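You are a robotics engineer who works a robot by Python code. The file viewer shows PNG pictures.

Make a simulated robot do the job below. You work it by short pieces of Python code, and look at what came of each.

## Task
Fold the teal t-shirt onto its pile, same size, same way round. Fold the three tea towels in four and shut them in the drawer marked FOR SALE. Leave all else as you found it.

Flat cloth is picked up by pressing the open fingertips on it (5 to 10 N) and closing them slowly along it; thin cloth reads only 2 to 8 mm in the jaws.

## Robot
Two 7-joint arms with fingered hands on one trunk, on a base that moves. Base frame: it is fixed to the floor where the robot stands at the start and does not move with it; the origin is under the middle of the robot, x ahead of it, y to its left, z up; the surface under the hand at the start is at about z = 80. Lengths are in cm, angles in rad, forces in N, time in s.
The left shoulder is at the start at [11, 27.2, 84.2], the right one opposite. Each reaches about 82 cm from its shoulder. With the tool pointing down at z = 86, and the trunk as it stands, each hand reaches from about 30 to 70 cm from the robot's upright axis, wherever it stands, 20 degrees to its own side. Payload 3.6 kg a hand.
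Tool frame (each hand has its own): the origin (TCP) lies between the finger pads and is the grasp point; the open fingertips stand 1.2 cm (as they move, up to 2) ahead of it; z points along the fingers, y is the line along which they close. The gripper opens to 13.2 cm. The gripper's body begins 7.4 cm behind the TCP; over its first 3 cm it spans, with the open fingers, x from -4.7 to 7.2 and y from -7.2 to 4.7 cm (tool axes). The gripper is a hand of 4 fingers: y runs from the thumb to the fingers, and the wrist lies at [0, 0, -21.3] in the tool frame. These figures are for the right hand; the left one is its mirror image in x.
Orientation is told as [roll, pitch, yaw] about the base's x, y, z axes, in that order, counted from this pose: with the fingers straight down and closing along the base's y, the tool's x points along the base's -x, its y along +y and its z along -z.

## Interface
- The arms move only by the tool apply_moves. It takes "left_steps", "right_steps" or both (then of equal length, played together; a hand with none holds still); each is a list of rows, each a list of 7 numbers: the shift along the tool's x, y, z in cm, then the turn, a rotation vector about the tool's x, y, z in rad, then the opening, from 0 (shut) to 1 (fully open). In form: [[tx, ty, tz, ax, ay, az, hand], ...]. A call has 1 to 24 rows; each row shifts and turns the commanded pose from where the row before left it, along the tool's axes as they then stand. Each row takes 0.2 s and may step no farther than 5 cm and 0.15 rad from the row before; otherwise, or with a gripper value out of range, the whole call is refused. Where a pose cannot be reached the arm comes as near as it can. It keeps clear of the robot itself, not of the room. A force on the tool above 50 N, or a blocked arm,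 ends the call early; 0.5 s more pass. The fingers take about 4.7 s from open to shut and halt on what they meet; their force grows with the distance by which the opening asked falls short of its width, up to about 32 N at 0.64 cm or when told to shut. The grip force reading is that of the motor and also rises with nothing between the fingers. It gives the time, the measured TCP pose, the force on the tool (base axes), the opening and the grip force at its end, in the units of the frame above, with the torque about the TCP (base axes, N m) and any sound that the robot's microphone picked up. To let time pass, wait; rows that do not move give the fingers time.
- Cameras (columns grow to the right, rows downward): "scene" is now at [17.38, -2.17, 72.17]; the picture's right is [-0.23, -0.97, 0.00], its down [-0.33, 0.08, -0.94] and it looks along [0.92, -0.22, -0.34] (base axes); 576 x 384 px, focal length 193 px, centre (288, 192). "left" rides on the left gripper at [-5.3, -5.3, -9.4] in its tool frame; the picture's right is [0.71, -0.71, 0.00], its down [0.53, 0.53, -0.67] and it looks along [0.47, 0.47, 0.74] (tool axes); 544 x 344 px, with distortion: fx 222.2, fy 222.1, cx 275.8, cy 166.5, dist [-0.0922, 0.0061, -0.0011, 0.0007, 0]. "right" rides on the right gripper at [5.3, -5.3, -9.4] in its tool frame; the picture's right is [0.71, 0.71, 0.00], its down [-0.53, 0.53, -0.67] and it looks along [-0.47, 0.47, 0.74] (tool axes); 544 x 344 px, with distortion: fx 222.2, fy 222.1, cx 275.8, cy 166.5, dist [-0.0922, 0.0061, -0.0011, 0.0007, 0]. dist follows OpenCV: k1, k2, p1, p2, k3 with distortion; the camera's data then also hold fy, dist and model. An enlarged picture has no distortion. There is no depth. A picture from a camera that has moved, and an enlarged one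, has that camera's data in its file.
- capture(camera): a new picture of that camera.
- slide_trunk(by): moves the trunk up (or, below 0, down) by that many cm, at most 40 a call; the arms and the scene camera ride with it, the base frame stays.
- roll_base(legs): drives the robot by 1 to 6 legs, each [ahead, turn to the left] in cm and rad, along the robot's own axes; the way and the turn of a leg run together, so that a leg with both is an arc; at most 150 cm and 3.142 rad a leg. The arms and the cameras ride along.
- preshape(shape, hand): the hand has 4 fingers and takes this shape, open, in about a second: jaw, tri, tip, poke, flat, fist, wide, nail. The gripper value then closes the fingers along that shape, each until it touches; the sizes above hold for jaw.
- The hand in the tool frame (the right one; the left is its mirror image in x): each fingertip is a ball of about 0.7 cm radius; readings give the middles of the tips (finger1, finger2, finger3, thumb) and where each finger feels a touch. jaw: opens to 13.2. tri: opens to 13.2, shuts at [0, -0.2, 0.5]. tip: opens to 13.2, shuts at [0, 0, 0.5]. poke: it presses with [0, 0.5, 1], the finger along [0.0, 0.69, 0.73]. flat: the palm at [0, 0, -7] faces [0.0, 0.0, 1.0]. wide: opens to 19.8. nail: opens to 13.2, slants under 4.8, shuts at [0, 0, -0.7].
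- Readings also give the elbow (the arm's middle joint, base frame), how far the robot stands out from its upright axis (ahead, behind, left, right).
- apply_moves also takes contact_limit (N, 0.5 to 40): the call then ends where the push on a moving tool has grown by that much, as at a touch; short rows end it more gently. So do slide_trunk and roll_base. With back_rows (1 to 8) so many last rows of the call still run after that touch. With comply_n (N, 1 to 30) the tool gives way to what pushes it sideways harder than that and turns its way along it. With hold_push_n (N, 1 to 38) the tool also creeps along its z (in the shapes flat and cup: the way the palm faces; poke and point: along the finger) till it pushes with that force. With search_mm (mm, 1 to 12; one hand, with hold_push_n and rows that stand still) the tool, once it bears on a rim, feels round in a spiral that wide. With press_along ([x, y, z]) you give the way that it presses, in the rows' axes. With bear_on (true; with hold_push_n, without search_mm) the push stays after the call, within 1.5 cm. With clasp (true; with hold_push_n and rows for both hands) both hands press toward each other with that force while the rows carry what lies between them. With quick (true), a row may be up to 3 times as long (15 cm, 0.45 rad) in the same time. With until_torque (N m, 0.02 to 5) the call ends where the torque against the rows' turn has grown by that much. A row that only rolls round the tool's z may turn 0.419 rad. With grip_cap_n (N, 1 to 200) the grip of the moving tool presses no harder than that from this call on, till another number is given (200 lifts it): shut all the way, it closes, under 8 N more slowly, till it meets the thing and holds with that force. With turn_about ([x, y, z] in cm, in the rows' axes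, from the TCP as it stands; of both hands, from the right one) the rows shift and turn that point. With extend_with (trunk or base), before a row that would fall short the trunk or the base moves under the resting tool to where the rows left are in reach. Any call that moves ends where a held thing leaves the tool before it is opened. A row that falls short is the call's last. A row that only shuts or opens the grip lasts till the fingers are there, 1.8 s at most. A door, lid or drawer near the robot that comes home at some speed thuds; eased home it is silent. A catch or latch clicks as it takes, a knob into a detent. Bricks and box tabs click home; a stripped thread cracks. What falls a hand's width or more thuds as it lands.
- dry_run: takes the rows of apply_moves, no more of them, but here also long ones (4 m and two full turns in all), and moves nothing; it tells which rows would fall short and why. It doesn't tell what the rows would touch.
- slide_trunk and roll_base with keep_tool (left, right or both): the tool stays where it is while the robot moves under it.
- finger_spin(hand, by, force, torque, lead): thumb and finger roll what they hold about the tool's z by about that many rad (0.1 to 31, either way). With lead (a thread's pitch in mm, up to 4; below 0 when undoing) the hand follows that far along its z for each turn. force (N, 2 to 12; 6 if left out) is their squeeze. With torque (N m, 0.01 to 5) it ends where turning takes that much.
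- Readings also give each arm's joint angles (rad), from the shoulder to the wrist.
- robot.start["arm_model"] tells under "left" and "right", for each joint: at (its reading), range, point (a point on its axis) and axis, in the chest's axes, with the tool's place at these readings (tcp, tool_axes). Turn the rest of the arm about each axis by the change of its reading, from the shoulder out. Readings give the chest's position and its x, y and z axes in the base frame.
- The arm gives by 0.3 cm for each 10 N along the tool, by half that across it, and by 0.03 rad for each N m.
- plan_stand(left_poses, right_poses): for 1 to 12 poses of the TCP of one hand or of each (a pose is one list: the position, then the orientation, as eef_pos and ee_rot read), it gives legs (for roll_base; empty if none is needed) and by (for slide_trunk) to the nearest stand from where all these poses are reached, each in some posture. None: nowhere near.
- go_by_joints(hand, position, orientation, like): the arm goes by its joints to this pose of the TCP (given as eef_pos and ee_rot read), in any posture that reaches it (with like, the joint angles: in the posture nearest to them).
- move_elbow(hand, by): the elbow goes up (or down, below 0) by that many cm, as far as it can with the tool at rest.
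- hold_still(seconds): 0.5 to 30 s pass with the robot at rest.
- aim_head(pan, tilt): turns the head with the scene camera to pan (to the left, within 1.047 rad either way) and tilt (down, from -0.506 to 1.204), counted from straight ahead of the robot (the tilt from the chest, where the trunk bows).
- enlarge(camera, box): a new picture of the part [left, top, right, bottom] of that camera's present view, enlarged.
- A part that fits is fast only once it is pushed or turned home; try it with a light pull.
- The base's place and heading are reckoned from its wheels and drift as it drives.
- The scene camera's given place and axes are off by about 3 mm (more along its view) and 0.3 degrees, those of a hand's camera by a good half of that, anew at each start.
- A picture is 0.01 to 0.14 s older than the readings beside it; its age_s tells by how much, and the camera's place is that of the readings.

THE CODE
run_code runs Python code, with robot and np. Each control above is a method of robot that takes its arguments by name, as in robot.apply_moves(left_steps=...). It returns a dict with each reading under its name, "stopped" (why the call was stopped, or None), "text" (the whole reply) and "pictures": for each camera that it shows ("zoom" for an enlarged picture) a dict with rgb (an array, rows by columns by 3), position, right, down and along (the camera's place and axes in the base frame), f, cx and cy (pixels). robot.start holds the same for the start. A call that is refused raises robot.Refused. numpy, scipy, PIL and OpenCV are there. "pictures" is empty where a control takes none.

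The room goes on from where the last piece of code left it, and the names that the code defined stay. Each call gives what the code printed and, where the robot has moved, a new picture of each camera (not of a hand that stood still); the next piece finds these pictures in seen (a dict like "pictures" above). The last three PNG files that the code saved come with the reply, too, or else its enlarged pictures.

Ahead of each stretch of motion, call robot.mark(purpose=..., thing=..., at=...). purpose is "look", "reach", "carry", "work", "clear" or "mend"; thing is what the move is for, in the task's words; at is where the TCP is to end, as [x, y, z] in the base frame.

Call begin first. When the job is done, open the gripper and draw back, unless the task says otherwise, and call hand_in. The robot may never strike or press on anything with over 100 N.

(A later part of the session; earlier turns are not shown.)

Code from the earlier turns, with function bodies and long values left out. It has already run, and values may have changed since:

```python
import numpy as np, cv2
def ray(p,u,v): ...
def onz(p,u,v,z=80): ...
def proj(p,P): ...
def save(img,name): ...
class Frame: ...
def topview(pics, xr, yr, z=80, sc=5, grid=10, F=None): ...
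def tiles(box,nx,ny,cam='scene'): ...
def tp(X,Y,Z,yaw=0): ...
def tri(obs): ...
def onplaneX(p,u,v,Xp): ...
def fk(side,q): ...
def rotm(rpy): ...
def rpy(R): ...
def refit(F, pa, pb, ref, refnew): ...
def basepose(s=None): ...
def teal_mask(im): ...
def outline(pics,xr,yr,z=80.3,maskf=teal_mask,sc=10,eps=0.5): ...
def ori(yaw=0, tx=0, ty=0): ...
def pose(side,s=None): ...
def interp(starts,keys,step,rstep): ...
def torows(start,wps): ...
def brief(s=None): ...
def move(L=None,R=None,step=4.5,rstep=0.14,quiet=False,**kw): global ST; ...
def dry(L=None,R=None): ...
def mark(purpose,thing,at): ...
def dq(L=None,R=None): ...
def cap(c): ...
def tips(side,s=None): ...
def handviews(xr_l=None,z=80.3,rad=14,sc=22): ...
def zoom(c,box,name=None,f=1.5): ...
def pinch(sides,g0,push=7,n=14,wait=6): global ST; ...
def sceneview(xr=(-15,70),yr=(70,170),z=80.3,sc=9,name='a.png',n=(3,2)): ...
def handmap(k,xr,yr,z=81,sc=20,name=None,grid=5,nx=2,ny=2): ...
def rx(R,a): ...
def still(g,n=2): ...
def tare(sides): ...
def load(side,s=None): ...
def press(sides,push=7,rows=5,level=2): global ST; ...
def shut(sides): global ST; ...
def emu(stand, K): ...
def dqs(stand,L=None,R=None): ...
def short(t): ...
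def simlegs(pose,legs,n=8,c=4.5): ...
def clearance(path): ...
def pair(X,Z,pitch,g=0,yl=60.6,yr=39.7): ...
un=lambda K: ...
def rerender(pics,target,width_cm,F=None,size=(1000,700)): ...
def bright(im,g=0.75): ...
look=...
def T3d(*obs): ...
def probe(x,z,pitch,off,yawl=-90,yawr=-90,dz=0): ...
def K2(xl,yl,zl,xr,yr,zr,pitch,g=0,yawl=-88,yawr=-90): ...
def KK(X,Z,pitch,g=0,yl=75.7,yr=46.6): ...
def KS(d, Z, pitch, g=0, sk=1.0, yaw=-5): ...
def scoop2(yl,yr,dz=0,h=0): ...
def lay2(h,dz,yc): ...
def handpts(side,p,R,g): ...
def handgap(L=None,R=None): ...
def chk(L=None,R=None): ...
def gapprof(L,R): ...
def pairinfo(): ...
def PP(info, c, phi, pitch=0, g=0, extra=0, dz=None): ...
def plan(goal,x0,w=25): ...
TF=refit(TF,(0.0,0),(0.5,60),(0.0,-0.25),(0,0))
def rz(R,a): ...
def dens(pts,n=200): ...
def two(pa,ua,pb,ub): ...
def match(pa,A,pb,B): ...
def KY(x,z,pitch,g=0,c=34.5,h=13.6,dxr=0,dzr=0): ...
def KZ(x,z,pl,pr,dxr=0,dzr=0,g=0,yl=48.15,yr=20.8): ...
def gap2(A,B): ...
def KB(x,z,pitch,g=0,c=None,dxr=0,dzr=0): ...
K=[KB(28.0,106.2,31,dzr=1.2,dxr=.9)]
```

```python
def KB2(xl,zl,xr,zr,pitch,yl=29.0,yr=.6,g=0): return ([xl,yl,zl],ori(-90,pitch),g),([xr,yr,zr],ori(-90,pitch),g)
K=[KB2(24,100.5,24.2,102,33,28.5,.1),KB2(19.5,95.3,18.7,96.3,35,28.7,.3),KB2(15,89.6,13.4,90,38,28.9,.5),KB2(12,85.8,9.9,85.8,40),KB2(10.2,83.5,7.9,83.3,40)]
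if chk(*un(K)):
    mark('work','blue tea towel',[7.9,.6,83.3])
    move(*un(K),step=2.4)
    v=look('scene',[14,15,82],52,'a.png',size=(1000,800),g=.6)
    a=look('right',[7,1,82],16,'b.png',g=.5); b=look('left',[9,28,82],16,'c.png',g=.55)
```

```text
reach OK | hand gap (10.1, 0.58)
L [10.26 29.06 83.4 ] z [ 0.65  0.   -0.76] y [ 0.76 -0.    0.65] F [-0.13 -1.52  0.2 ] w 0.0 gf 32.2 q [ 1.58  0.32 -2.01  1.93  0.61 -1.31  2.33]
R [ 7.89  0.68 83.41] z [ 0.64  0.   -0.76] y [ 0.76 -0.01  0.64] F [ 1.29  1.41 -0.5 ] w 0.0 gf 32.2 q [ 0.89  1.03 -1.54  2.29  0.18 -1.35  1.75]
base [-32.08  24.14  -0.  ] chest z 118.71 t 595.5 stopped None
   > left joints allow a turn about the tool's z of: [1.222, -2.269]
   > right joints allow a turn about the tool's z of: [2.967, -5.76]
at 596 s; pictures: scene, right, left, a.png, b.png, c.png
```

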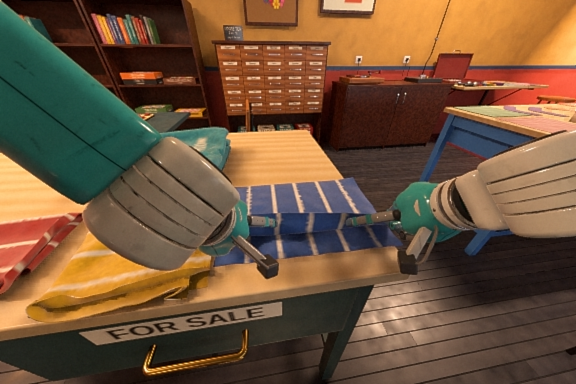

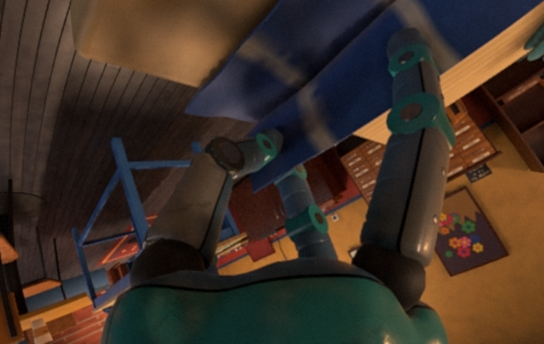

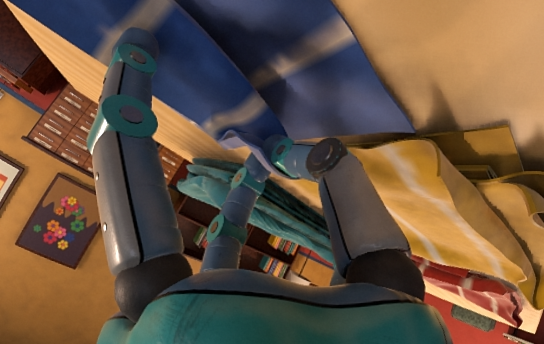

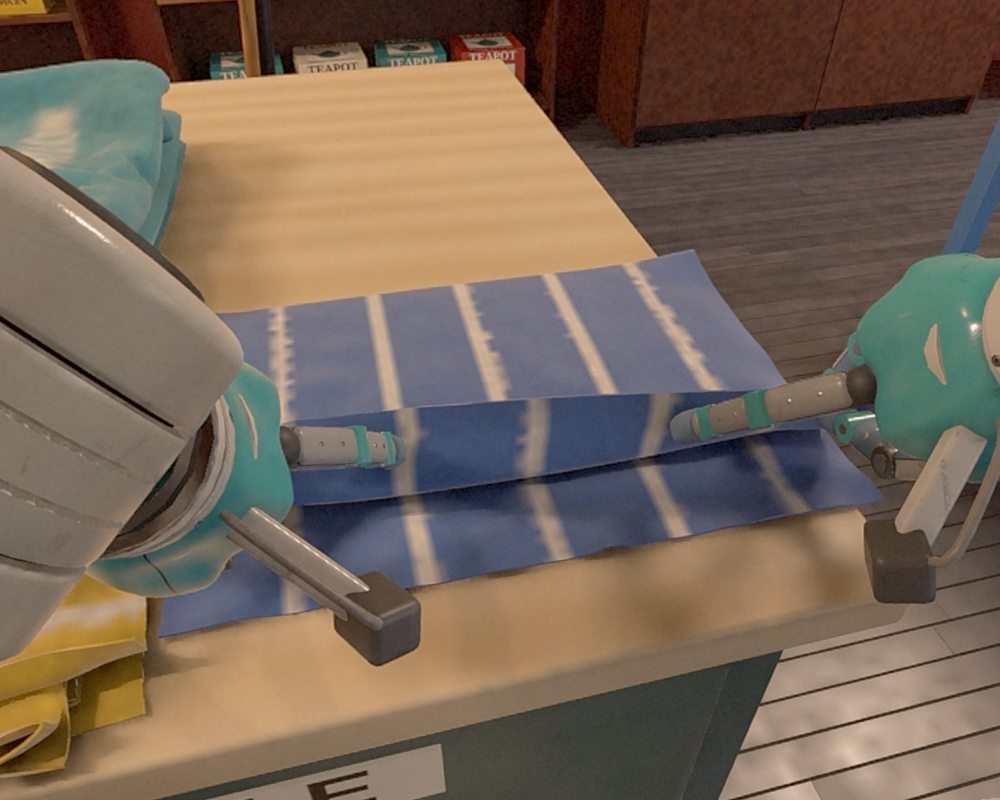

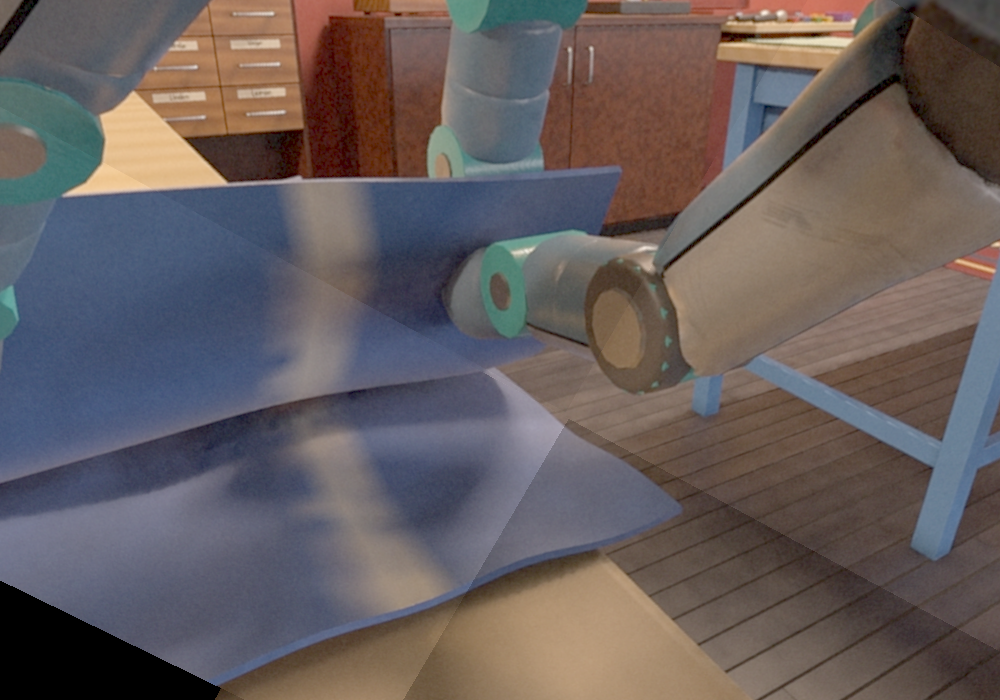

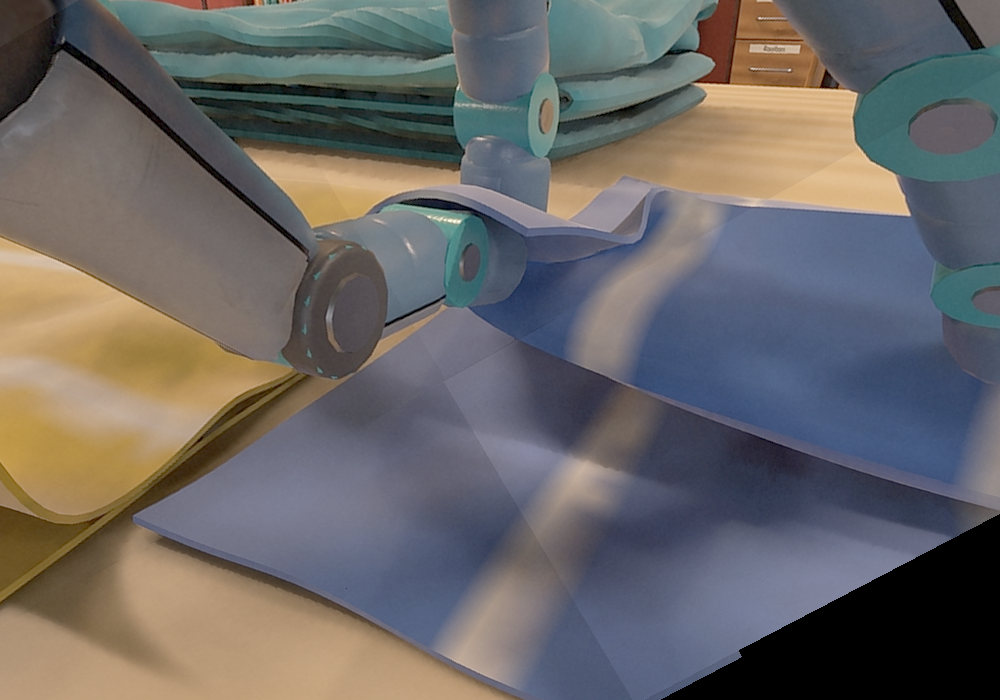

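```python
for uv,z in [((695,251),81.2),((460,285),81.2),((280,307),81.2),((535,478),81.2),((405,497),81.2),((650,458),81.2),((560,558),80.3)]: print(uv,np.round(TF.t(onz(v,*uv,z)),1))
print('top s2',T3d((v,405,409),(b,985,215)) if False else '')
print('top s4',[np.round(onplaneX(v,663,394,X),1) for X in (7,8,9)],'top s3',[np.round(onplaneX(v,540,399,X),1) for X in (7,8,9)],'top s2',[np.round(onplaneX(v,408,409,X),1) for X in (8,9,10)])
```

```text
(695, 251) [27.  -2.3 81.2]
(460, 285) [26.7 14.4 81.2]
(280, 307) [27.  25.9 81.2]
(535, 478) [ 8.9 14.6 81.2]
(405, 497) [ 9.2 20.8 81.2]
(650, 458) [ 8.8  8.7 81.2]
(560, 558) [ 4.7 14.6 80.3]
top s2 
top s4 [array([ 7. ,  9.6, 87. ]), array([ 8. ,  9.1, 86.1]), array([ 9. ,  8.5, 85.1])] top s3 [array([ 7. , 15.1, 87.9]), array([ 8. , 14.8, 87. ]), array([ 9. , 14.5, 86.1])] top s2 [array([ 8. , 20.4, 87.6]), array([ 9. , 20.3, 86.7]), array([10. , 20.2, 85.9])]
at 596 s; pictures: none, as the robot has not moved
```

```python
K1=KB2(9.0,83.3,6.9,83.2,40); K0=KB2(8.6,83.4,6.5,83.3,40,g=.12)
K=[KB2(5,83.4,3.5,83.3,40,g=.12),KB2(0,83.6,-1,83.4,40,g=.12),KB2(-3,86,-3.5,86,38,g=.2),KB2(-2,93,-3,92,28,yl=33,yr=-3,g=.31)]
if chk(*un([K1,K0]+K)):
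    move(*un([K1]),step=.7,quiet=True)
    mark('clear','blue tea towel',[-3,-3,92])
    move(*un([K0,K0]),quiet=True)
    move(*un(K[:2]),step=1.6,quiet=True); move(*un(K[2:]),step=3.5)
    v=look('scene',[14,15,82],52,'a.png',size=(1000,800),g=.6)
    sceneview((-5,35),(-10,45),z=80.5,sc=17,name='b.png')
    b=look('left',[9,28,82],24,'c.png',g=.55)
```

```text
reach r:5, 6:joint 4 at its end (1 is at :3.5 | hand gap (7.4, 0.5)
at 596 s; pictures: scene
```

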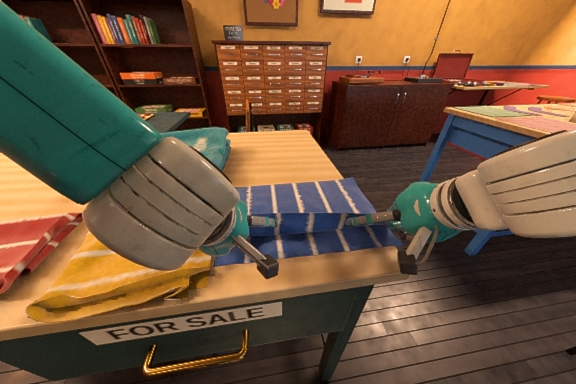

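```python
K=[KB2(5,83.6,3.5,83.3,39,g=.12),KB2(0.5,84,0,83.6,34,g=.12),KB2(-1,87,-1,87,22,yr=-1,g=.2),KB2(2,94,0,93,8,yl=33,yr=-5,g=.31)]
if chk(*un([K1,K0]+K)):
    move(*un([K1]),step=.7,quiet=True)
    mark('clear','blue tea towel',[0,-5,93])
    move(*un([K0,K0]),quiet=True)
    move(*un(K[:2]),step=1.6,quiet=True); move(*un(K[2:]),step=3.5)
    v=look('scene',[14,15,82],52,'a.png',size=(1000,800),g=.6)
    sceneview((-5,35),(-10,45),z=80.5,sc=17,name='b.png')
    b=look('left',[9,28,82],24,'c.png',g=.55)
```

```text
reach OK | hand gap (7.4, 0.39)
L [ 2.03 33.01 93.91] z [ 0.14 -0.01 -0.99] y [0.99 0.   0.14] F [0.06 0.08 0.2 ] w 4.1 gf 0.0 q [ 1.72  0.7  -1.7   2.19  1.41 -1.17  1.86]
R [-0.05 -4.96 92.91] z [ 0.14  0.01 -0.99] y [ 0.99 -0.    0.14] F [ 1.24 -0.17 -0.3 ] w 4.03 gf 0.1 q [ 0.39  0.89 -0.35  2.44  1.06 -2.01  1.06]
base [-32.08  24.14  -0.  ] chest z 118.7 t 601.8 stopped None
   > left joints allow a turn about the tool's z of: [4.887, -1.222]
   > right joints allow a turn about the tool's z of: [1.92, -4.189]
at 602 s; pictures: scene, right, left, a.png, b.png, c.png
```

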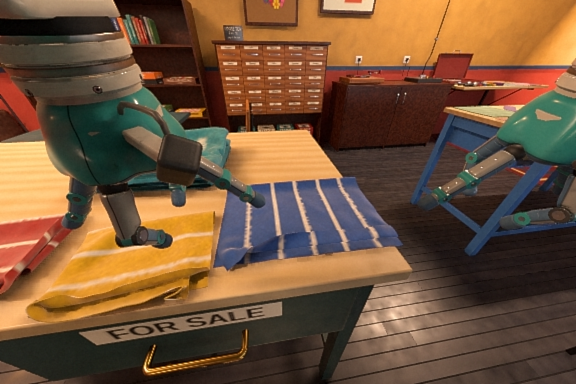

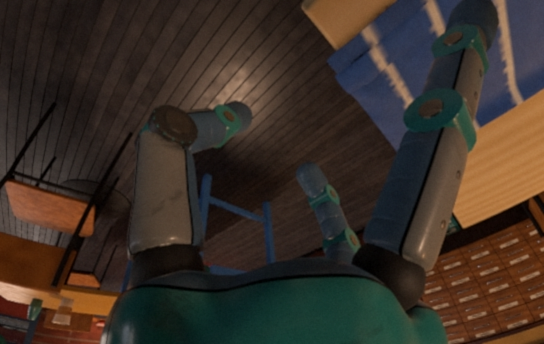

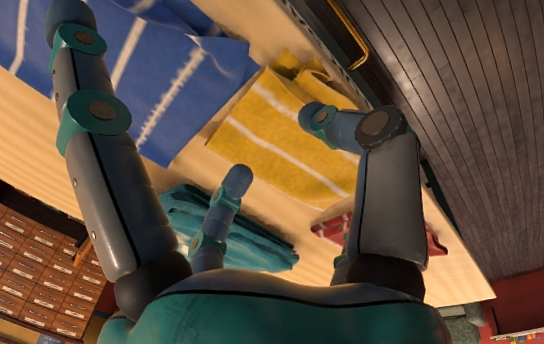

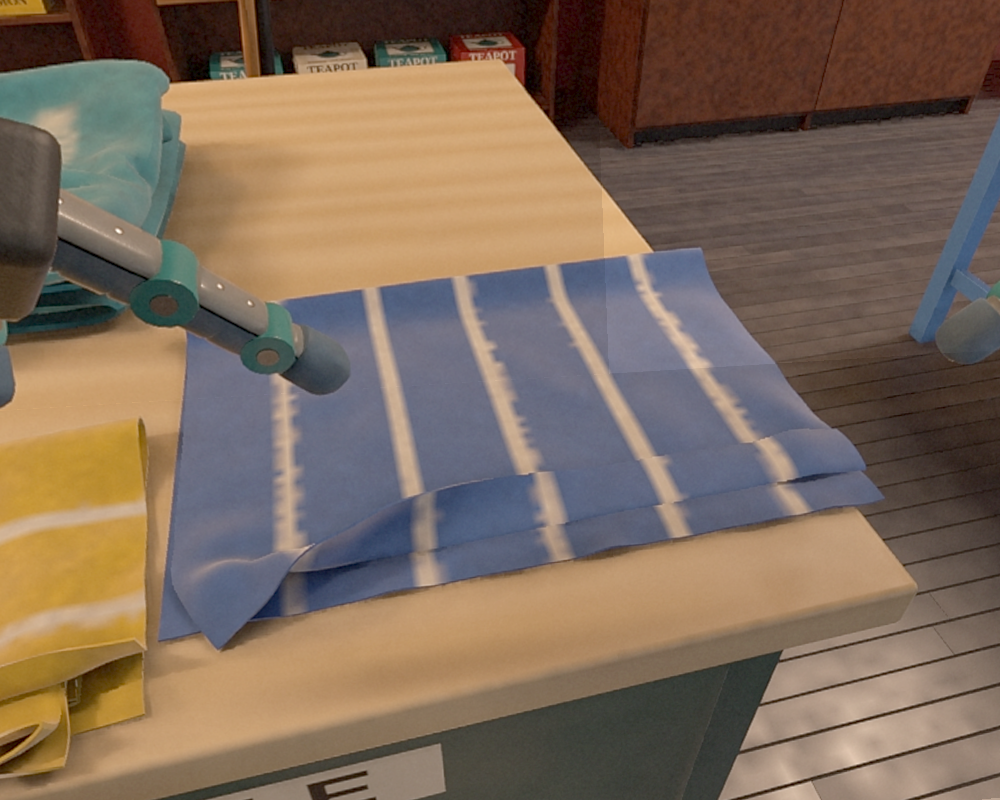

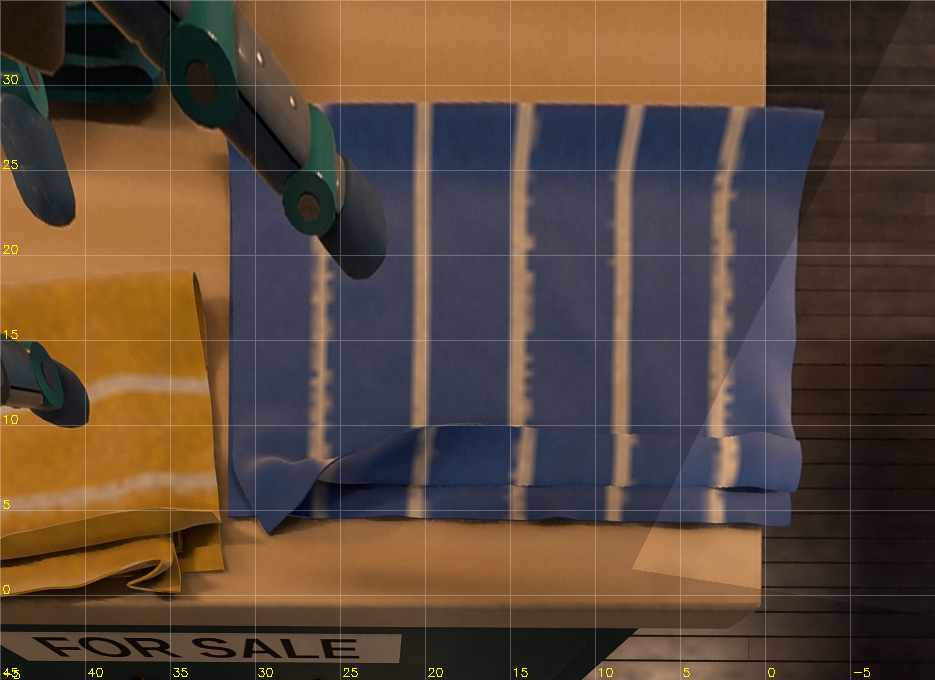

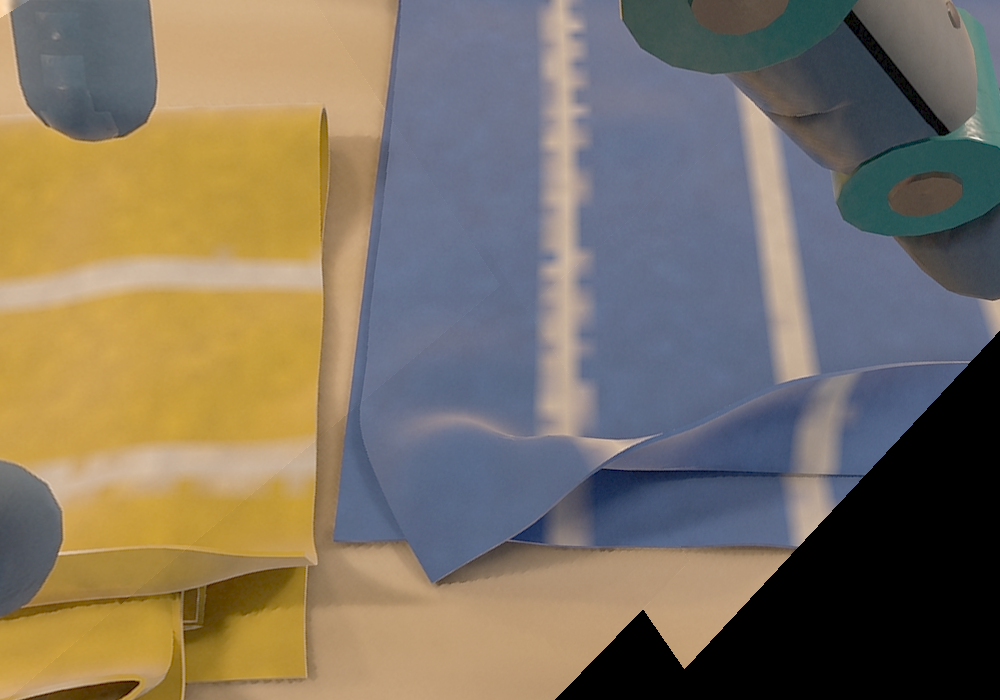

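```python
T3d((v,426,493),(b,843,372)); T3d((v,427,548),(b,808,474)); T3d((v,428,586),(b,812,547))
a=look('right',[8,2,81],18,'a.png',g=.5); v2=look('scene',[8,4,81],18,'b.png',g=.55)
```

```text
[ 8.56 19.87 81.95] [0.02 0.02]
[ 7.05 20.29 79.8 ] [0.11 0.11]
[ 5.06 20.55 79.79] [0.01 0.01]
at 602 s; pictures: a.png, b.png
```

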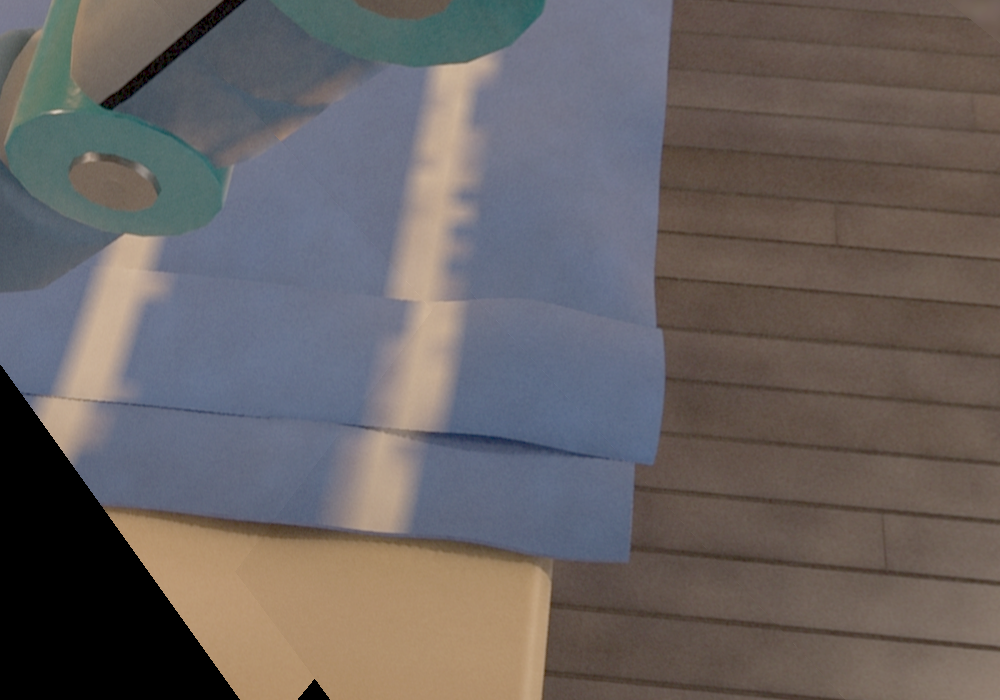

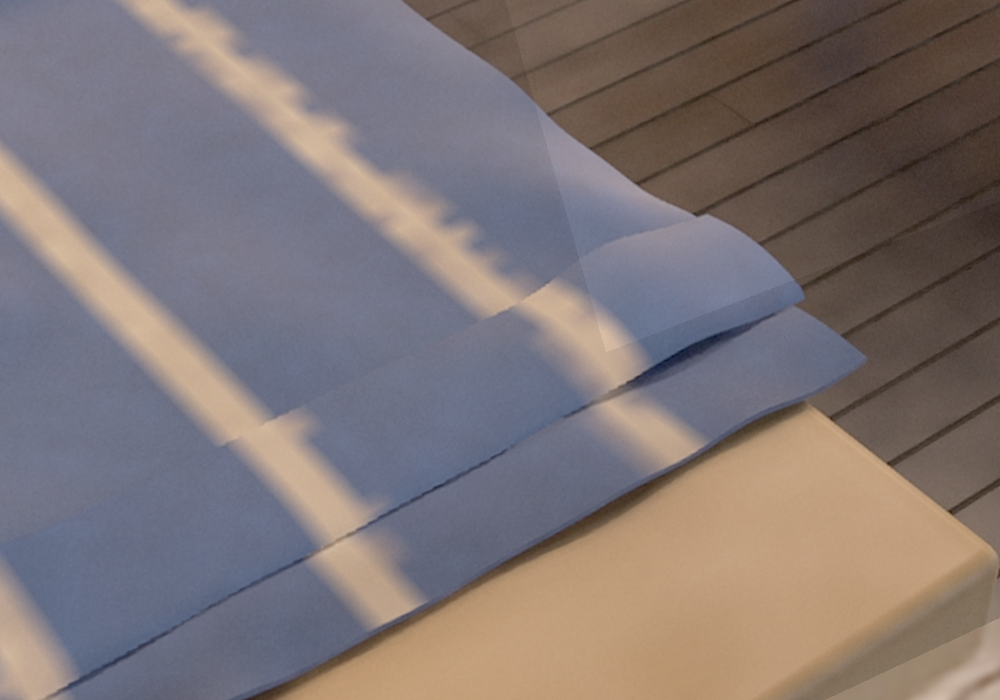

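```python
b=basepose()
for legs in ([[6,-.42]],[[0,-.35],[7,-.1]],[[0,-.5],[7,0]]):
    e=simlegs(tuple(b),legs); S=(e[-1][0],e[-1][1],np.degrees(e[-1][2]))
    L=[([13,24,86],ori(-90,10),.31),([9,21,82.3],ori(-90,10),.31),([8.5,0,82.3],ori(-90,10),.31),([18,0,88],ori(-130),.31),([25,-.2,86],ori(-166),.31),([25,-.2,81.4],ori(-166),.31)]
    R=[([-5,-22,93],ori(-120),.31)]*3+[([-3,-10,90],ori(-150),.31),([8.6,1.3,86],ori(-166),.31),([8.6,1.3,81.2],ori(-166),.31)]
    print(np.round(S,1),clearance(e),short(dqs(S,L,R)))
```

```text
[-25.9  24.7 -24.3] (np.float64(6.7), np.float64(25.9)) l:5, 6:the arm would meet the robot:1.8
[-25.2  23.3 -26. ] (np.float64(5.6), np.float64(25.2)) OK
[-25.4  22.9 -28.9] (np.float64(5.6), np.float64(25.4)) OK
at 602 s; pictures: scene
```

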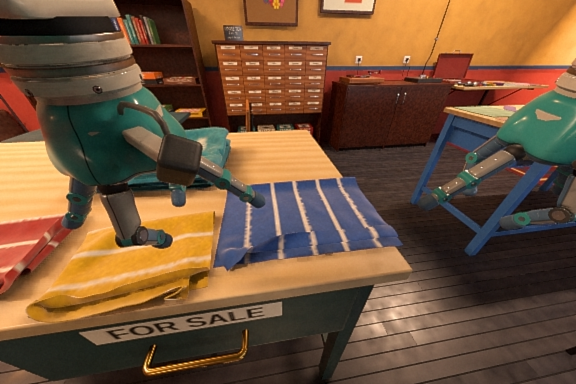

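```python
mark('reach','blue tea towel',[14,21,82.7])
ST=robot.roll_base(legs=[[7,-.5]]); brief()
ST=robot.aim_head(pan=0.1,tilt=0.68)
sceneview((-5,35),(-10,45),z=80.5,sc=17,name='b.png')
```

```text
L [ 9.4  15.64 93.95] z [ 0.12 -0.07 -0.99] y [ 0.87 -0.48  0.14] F [0.28 0.04 0.  ] w 4.1 gf 0.1 q [ 1.72  0.7  -1.7   2.19  1.41 -1.17  1.86]
R [-10.68 -16.69  92.94] z [ 0.12 -0.06 -0.99] y [ 0.87 -0.48  0.14] F [ 0.81 -0.59 -0.2 ] w 4.03 gf 0.1 q [ 0.39  0.89 -0.35  2.44  1.06 -2.01  1.06]
base [-24.58  24.12  -0.5 ] chest z 118.7 t 603.7 stopped None
at 605 s; pictures: scene, right, left, b.png
```

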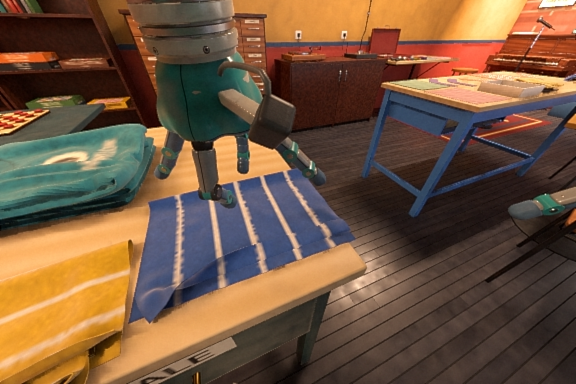

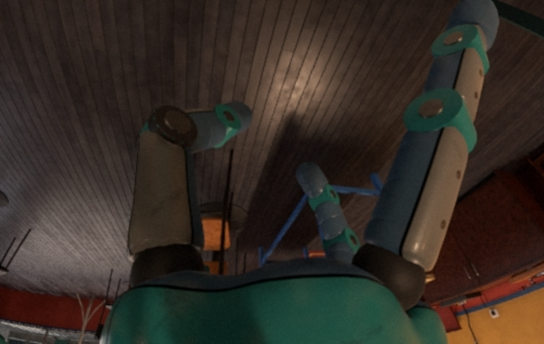

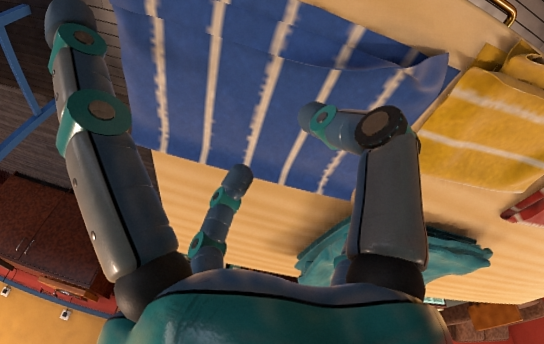

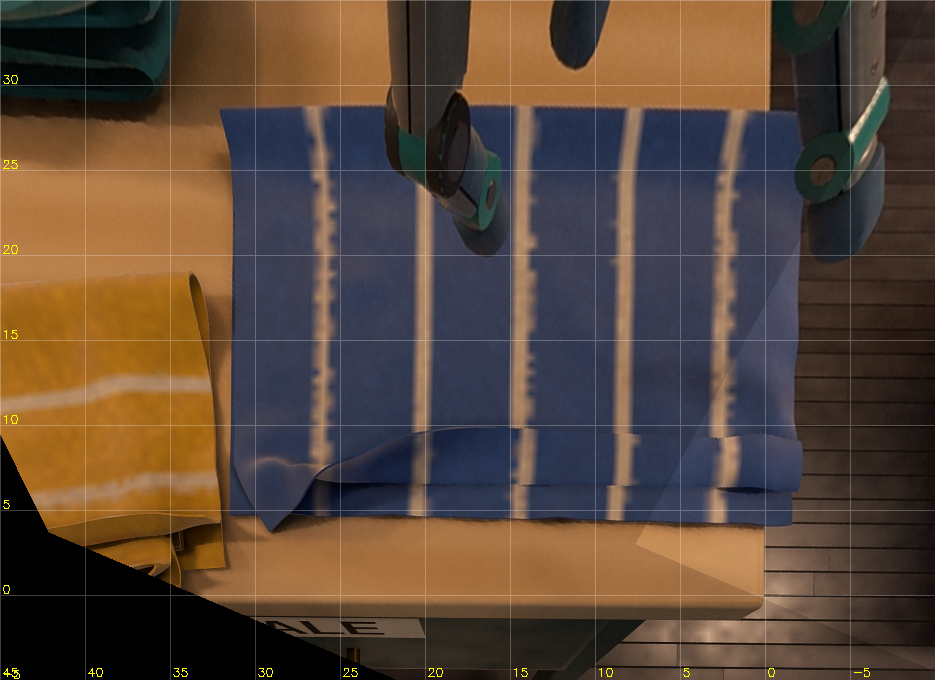

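```python
RP=ori(-95,10); off=RP@np.array([0,-2.75,.49]); print(off)
def TH(x,y,z=81.7): return (np.array([x,y,z])-off,RP,.31)
L=[TH(11,21,87),TH(11,22,81.8),TH(8.5,21.7),TH(6.8,20.5),TH(6.5,17),TH(6.5,11.5)]
if chk(L,None):
    mark('work','blue tea towel',L[-1][0])
    move(L[:2],None,step=3.5,quiet=True); move(L[2:],None,step=1.4)
    v=look('scene',[8,15,81],40,'a.png',size=(1000,700),g=.55); b=look('left',[7,10,81],18,'b.png',g=.55)
```

```text
[-2.61  0.24 -0.96]
reach OK | hand gap (12.3, 0.95)
L [ 9.04 11.18 82.68] z [ 0.17  0.   -0.98] y [ 0.98 -0.09  0.17] F [0.02 0.36 0.1 ] w 4.1 gf 0.0 q [ 1.5   0.39 -1.77  1.85  1.22 -1.23  2.27]
R [-10.7  -16.72  92.93] z [ 0.12 -0.06 -0.99] y [ 0.87 -0.48  0.14] F [ 0.61 -0.69 -0.2 ] w 4.03 gf 0.1 q [ 0.39  0.89 -0.35  2.44  1.06 -2.    1.06]
base [-24.58  24.12  -0.5 ] chest z 118.69 t 609.0 stopped None
   > left joints allow a turn about the tool's z of: [5.411, -1.396]
at 609 s; pictures: scene, left, a.png, b.png
```

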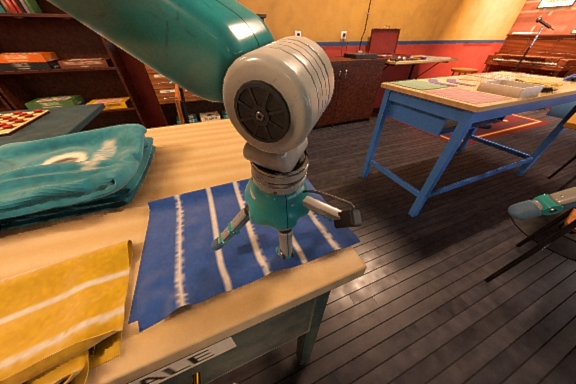

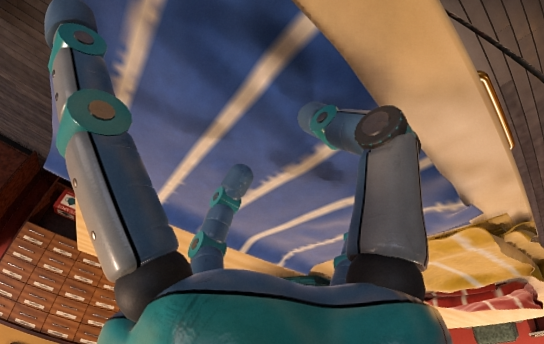

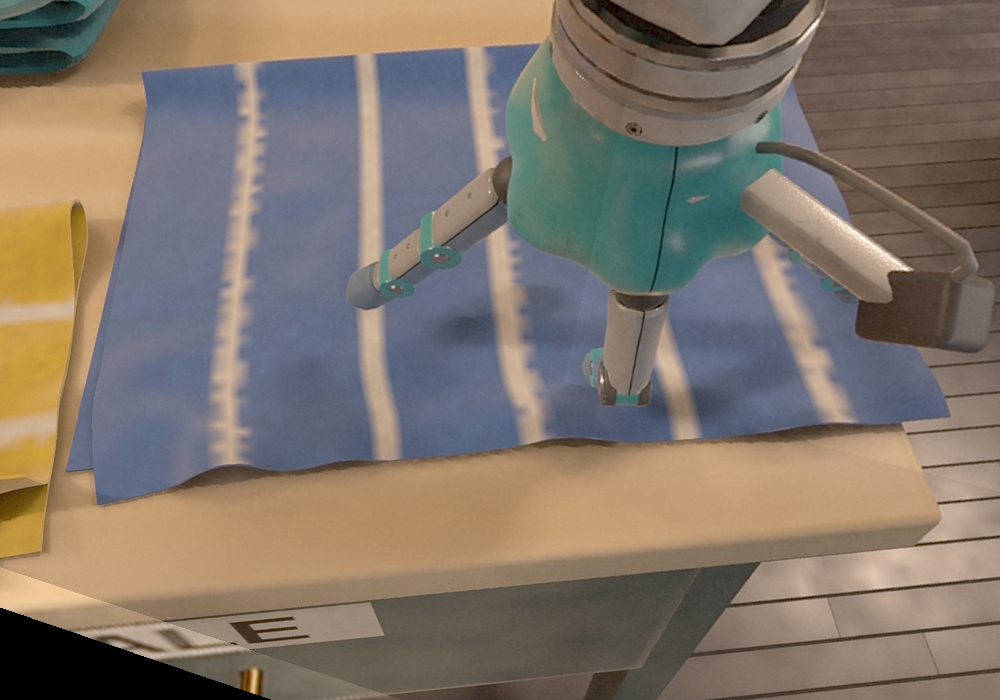

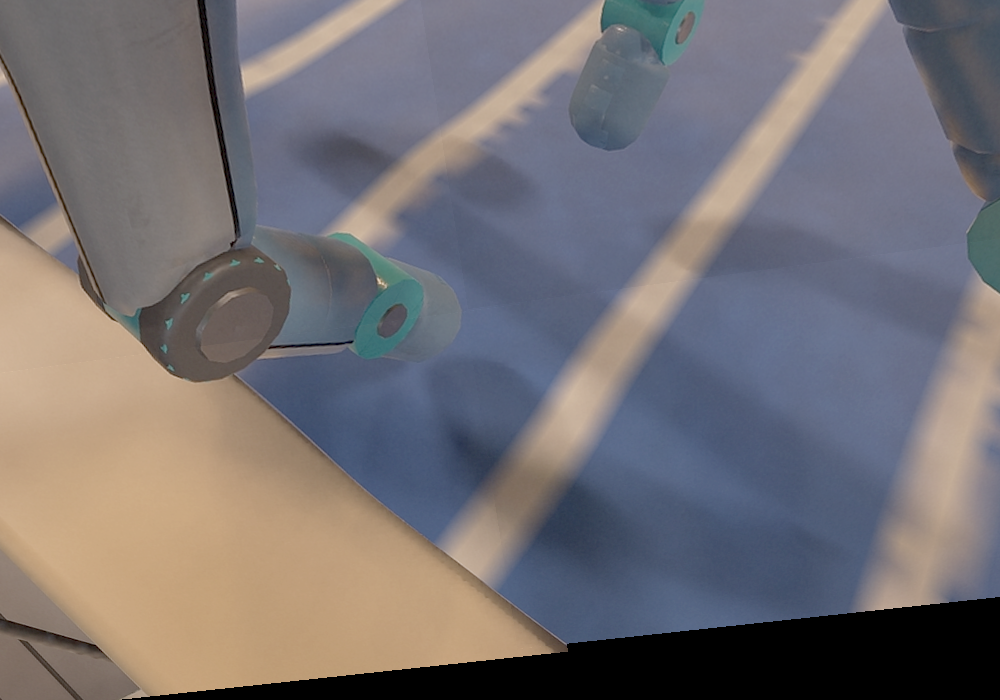

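```python
RL=rx(ori(-166),.09); RR=rx(ori(-166),.09)
L=[([13,9,87],ori(-110,6),.29),([20,3,88],ori(-145,2),.27),([24.3,-.5,87],RL,.27),([24.3,-.5,86],RL,.27),([24.3,-.5,85],RL,.27)]
R=[([-8,-14,92],ori(-135,4),.29),([-4,-9,90],ori(-158,0),.27),([0,-2,88],RR,.27),([3.5,.6,86.5],RR,.27),([7.6,.4,85],RR,.27)]
if chk(L,R):
    mark('reach','blue tea towel',[24.3,-.5,81.5])
    move(L,R)
    save(handviews(z=80.3,rad=9,sc=30),'a.png')
    print(np.round(tips('left'),1),np.round(tips('right'),1))
```

```text
reach OK | hand gap (1.6, 0.96)
L [24.4  -0.38 85.02] z [-0.02  0.08 -1.  ] y [ 0.24 -0.97 -0.08] F [0.5 0.  0.5] w 3.57 gf 0.0 q [ 1.48  0.01 -1.58  0.46  1.72 -1.37 -0.1 ]
R [ 7.72  0.45 85.06] z [-0.02  0.08 -1.  ] y [ 0.24 -0.97 -0.09] F [ 0.18 -0.26  0.  ] w 3.53 gf 0.1 q [ 1.01  0.41 -1.08  1.66  1.14 -1.63  2.13]
base [-24.58  24.12  -0.5 ] chest z 118.77 t 612.3 stopped None
   > left joints allow a turn about the tool's z of: [2.793, -3.142]
   > right joints allow a turn about the tool's z of: [1.047, -5.236]
[[15.1 -2.7 86. ]
 [24.9 -2.6 84.3]
 [33.6  1.9 85.7]
 [23.8  2.1 84.7]] [[17.   2.8 85.9]
 [ 8.3 -1.8 84.3]
 [-1.2 -1.8 85.7]
 [ 7.1  2.8 84.7]]
at 612 s; pictures: scene, right, left, a.png
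```

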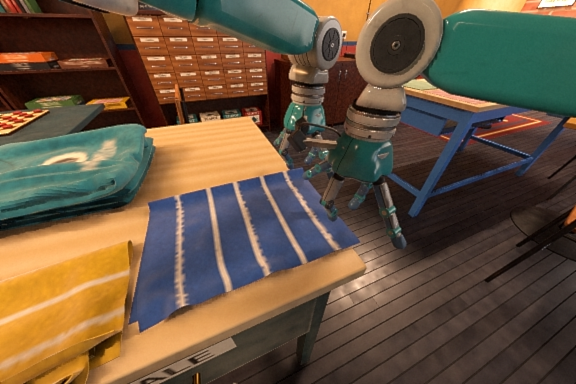

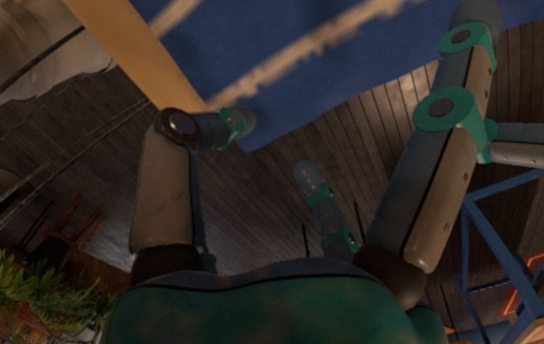

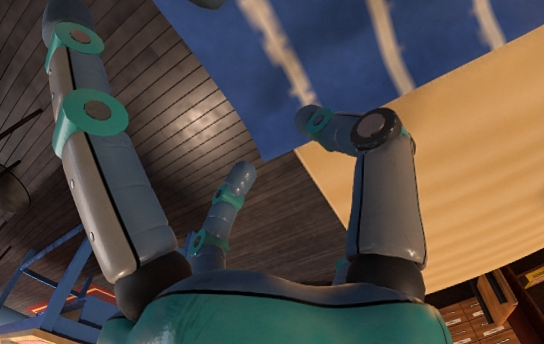

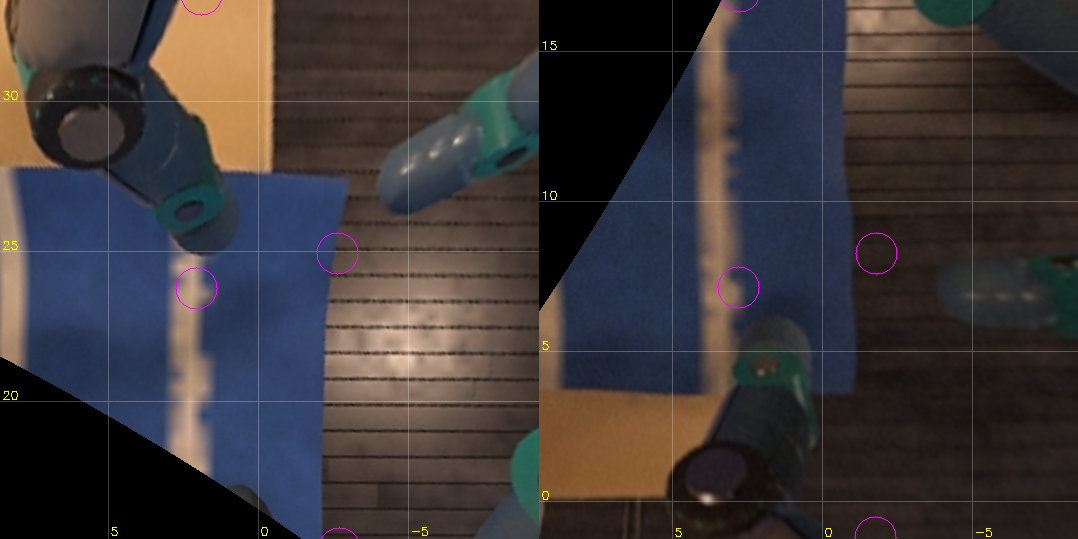

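```python
L=[([24.4,-1.1,83.5],RL,.27),([24.4,-1.1,81.7],RL,.27),([24.4,-1.1,81.7],RL,.27)]; R=[([7.7,.1,83.5],RR,.27),([7.7,.1,81.5],RR,.27),([7.7,.1,81.5],RR,.27)]
if chk(L+[([24.4,-1.1,80.7],RL,.27)],R+[R[-1]]):
    move(L,R,step=2.2,quiet=True)
    tare(['left','right']); press(['left','right'],rows=5,push=4,level=0)
    a=look('right',[8,0,81],12,'a.png',g=.5); b=look('left',[24.5,-1,81],12,'b.png',g=.55); v=look('scene',[8,0,81],16,'c.png',g=.55)
```

```text
reach l:1, 2, 4:the arm would meet the robot:1.1 | hand gap (1.7, 0.0)
at 612 s; pictures: scene
```

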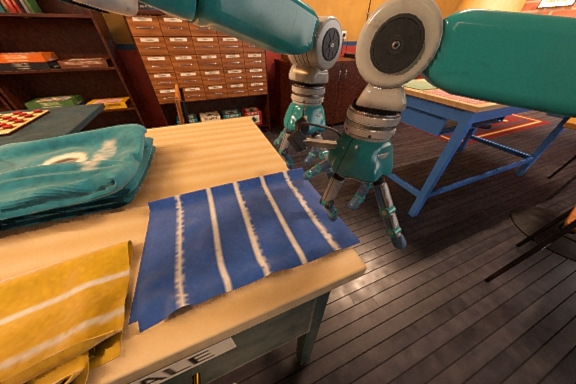

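```python
for tx,ty,x in [(4,0,24.4),(6,0,24.4),(4,0,24.1),(7,0,24.1)]:
    RL2=rx(ori(-166,tx,ty),.09)
    L=[([x,-1.1,83.5],RL2,.27),([x,-1.1,81.7],RL2,.27),([x,-1.1,80.7],RL2,.27)]
    print(tx,x,short(dq(L,R)),handgap(L,R), '| trunk -3:',short(dqs((*basepose()[:2],np.degrees(basepose()[2]),-3.3),L[1:],R[1:])))
```

```text
4 24.4 l:2, 3:the arm would meet the robot:1.7 (1.1, 0.2) | trunk -3: OK
6 24.4 l:2, 3:the arm would meet the robot:0.5 (0.8, 0.4) | trunk -3: OK
4 24.1 l:2, 3:the arm would meet the robot:1.1 (0.8, 0.6) | trunk -3: OK
7 24.1 l:3:the arm would meet the robot:0.5 (0.5, 0.6) | trunk -3: OK
at 612 s; pictures: scene
```

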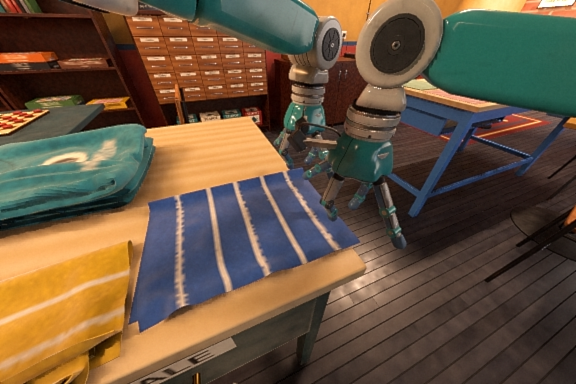

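```python
ST=robot.slide_trunk(by=-5,keep_tool='both'); brief()
L=[([24.4,-1.1,83.5],RL,.27),([24.4,-1.1,81.7],RL,.27),([24.4,-1.1,81.7],RL,.27)]
if chk(L+[([24.4,-1.1,80.7],RL,.27)],R+[R[-1]]):
    move(L,R,step=2.2,quiet=True)
    tare(['left','right']); press(['left','right'],rows=5,push=4,level=0)
    a=look('right',[8,0,81],12,'a.png',g=.5); b=look('left',[24.5,-1,81],12,'b.png',g=.55); v=look('scene',[8,0,81],16,'c.png',g=.55)
```

```text
L [24.42 -0.46 85.09] z [-0.02  0.08 -1.  ] y [ 0.24 -0.97 -0.08] F [0.12 0.16 0.3 ] w 3.57 gf 0.1 q [ 1.58  0.14 -1.57  0.69  1.75 -1.42  0.01]
R [ 7.7   0.43 85.12] z [-0.02  0.08 -1.  ] y [ 0.24 -0.97 -0.09] F [ 0.76 -0.31 -0.2 ] w 3.53 gf 0.1 q [ 1.09  0.44 -1.02  1.75  1.22 -1.72  2.2 ]
base [-24.58  24.12  -0.5 ] chest z 113.63 t 613.7 stopped None
reach OK | hand gap (1.7, 0.0)
 press left f 4.7 y -2.62 x -0.47 h 2.5 z 81.12
 press right f 4.9 y -2.81 x 0.99 h 2.5 z 81.00
at 616 s; pictures: scene, right, left, a.png, b.png, c.png
```

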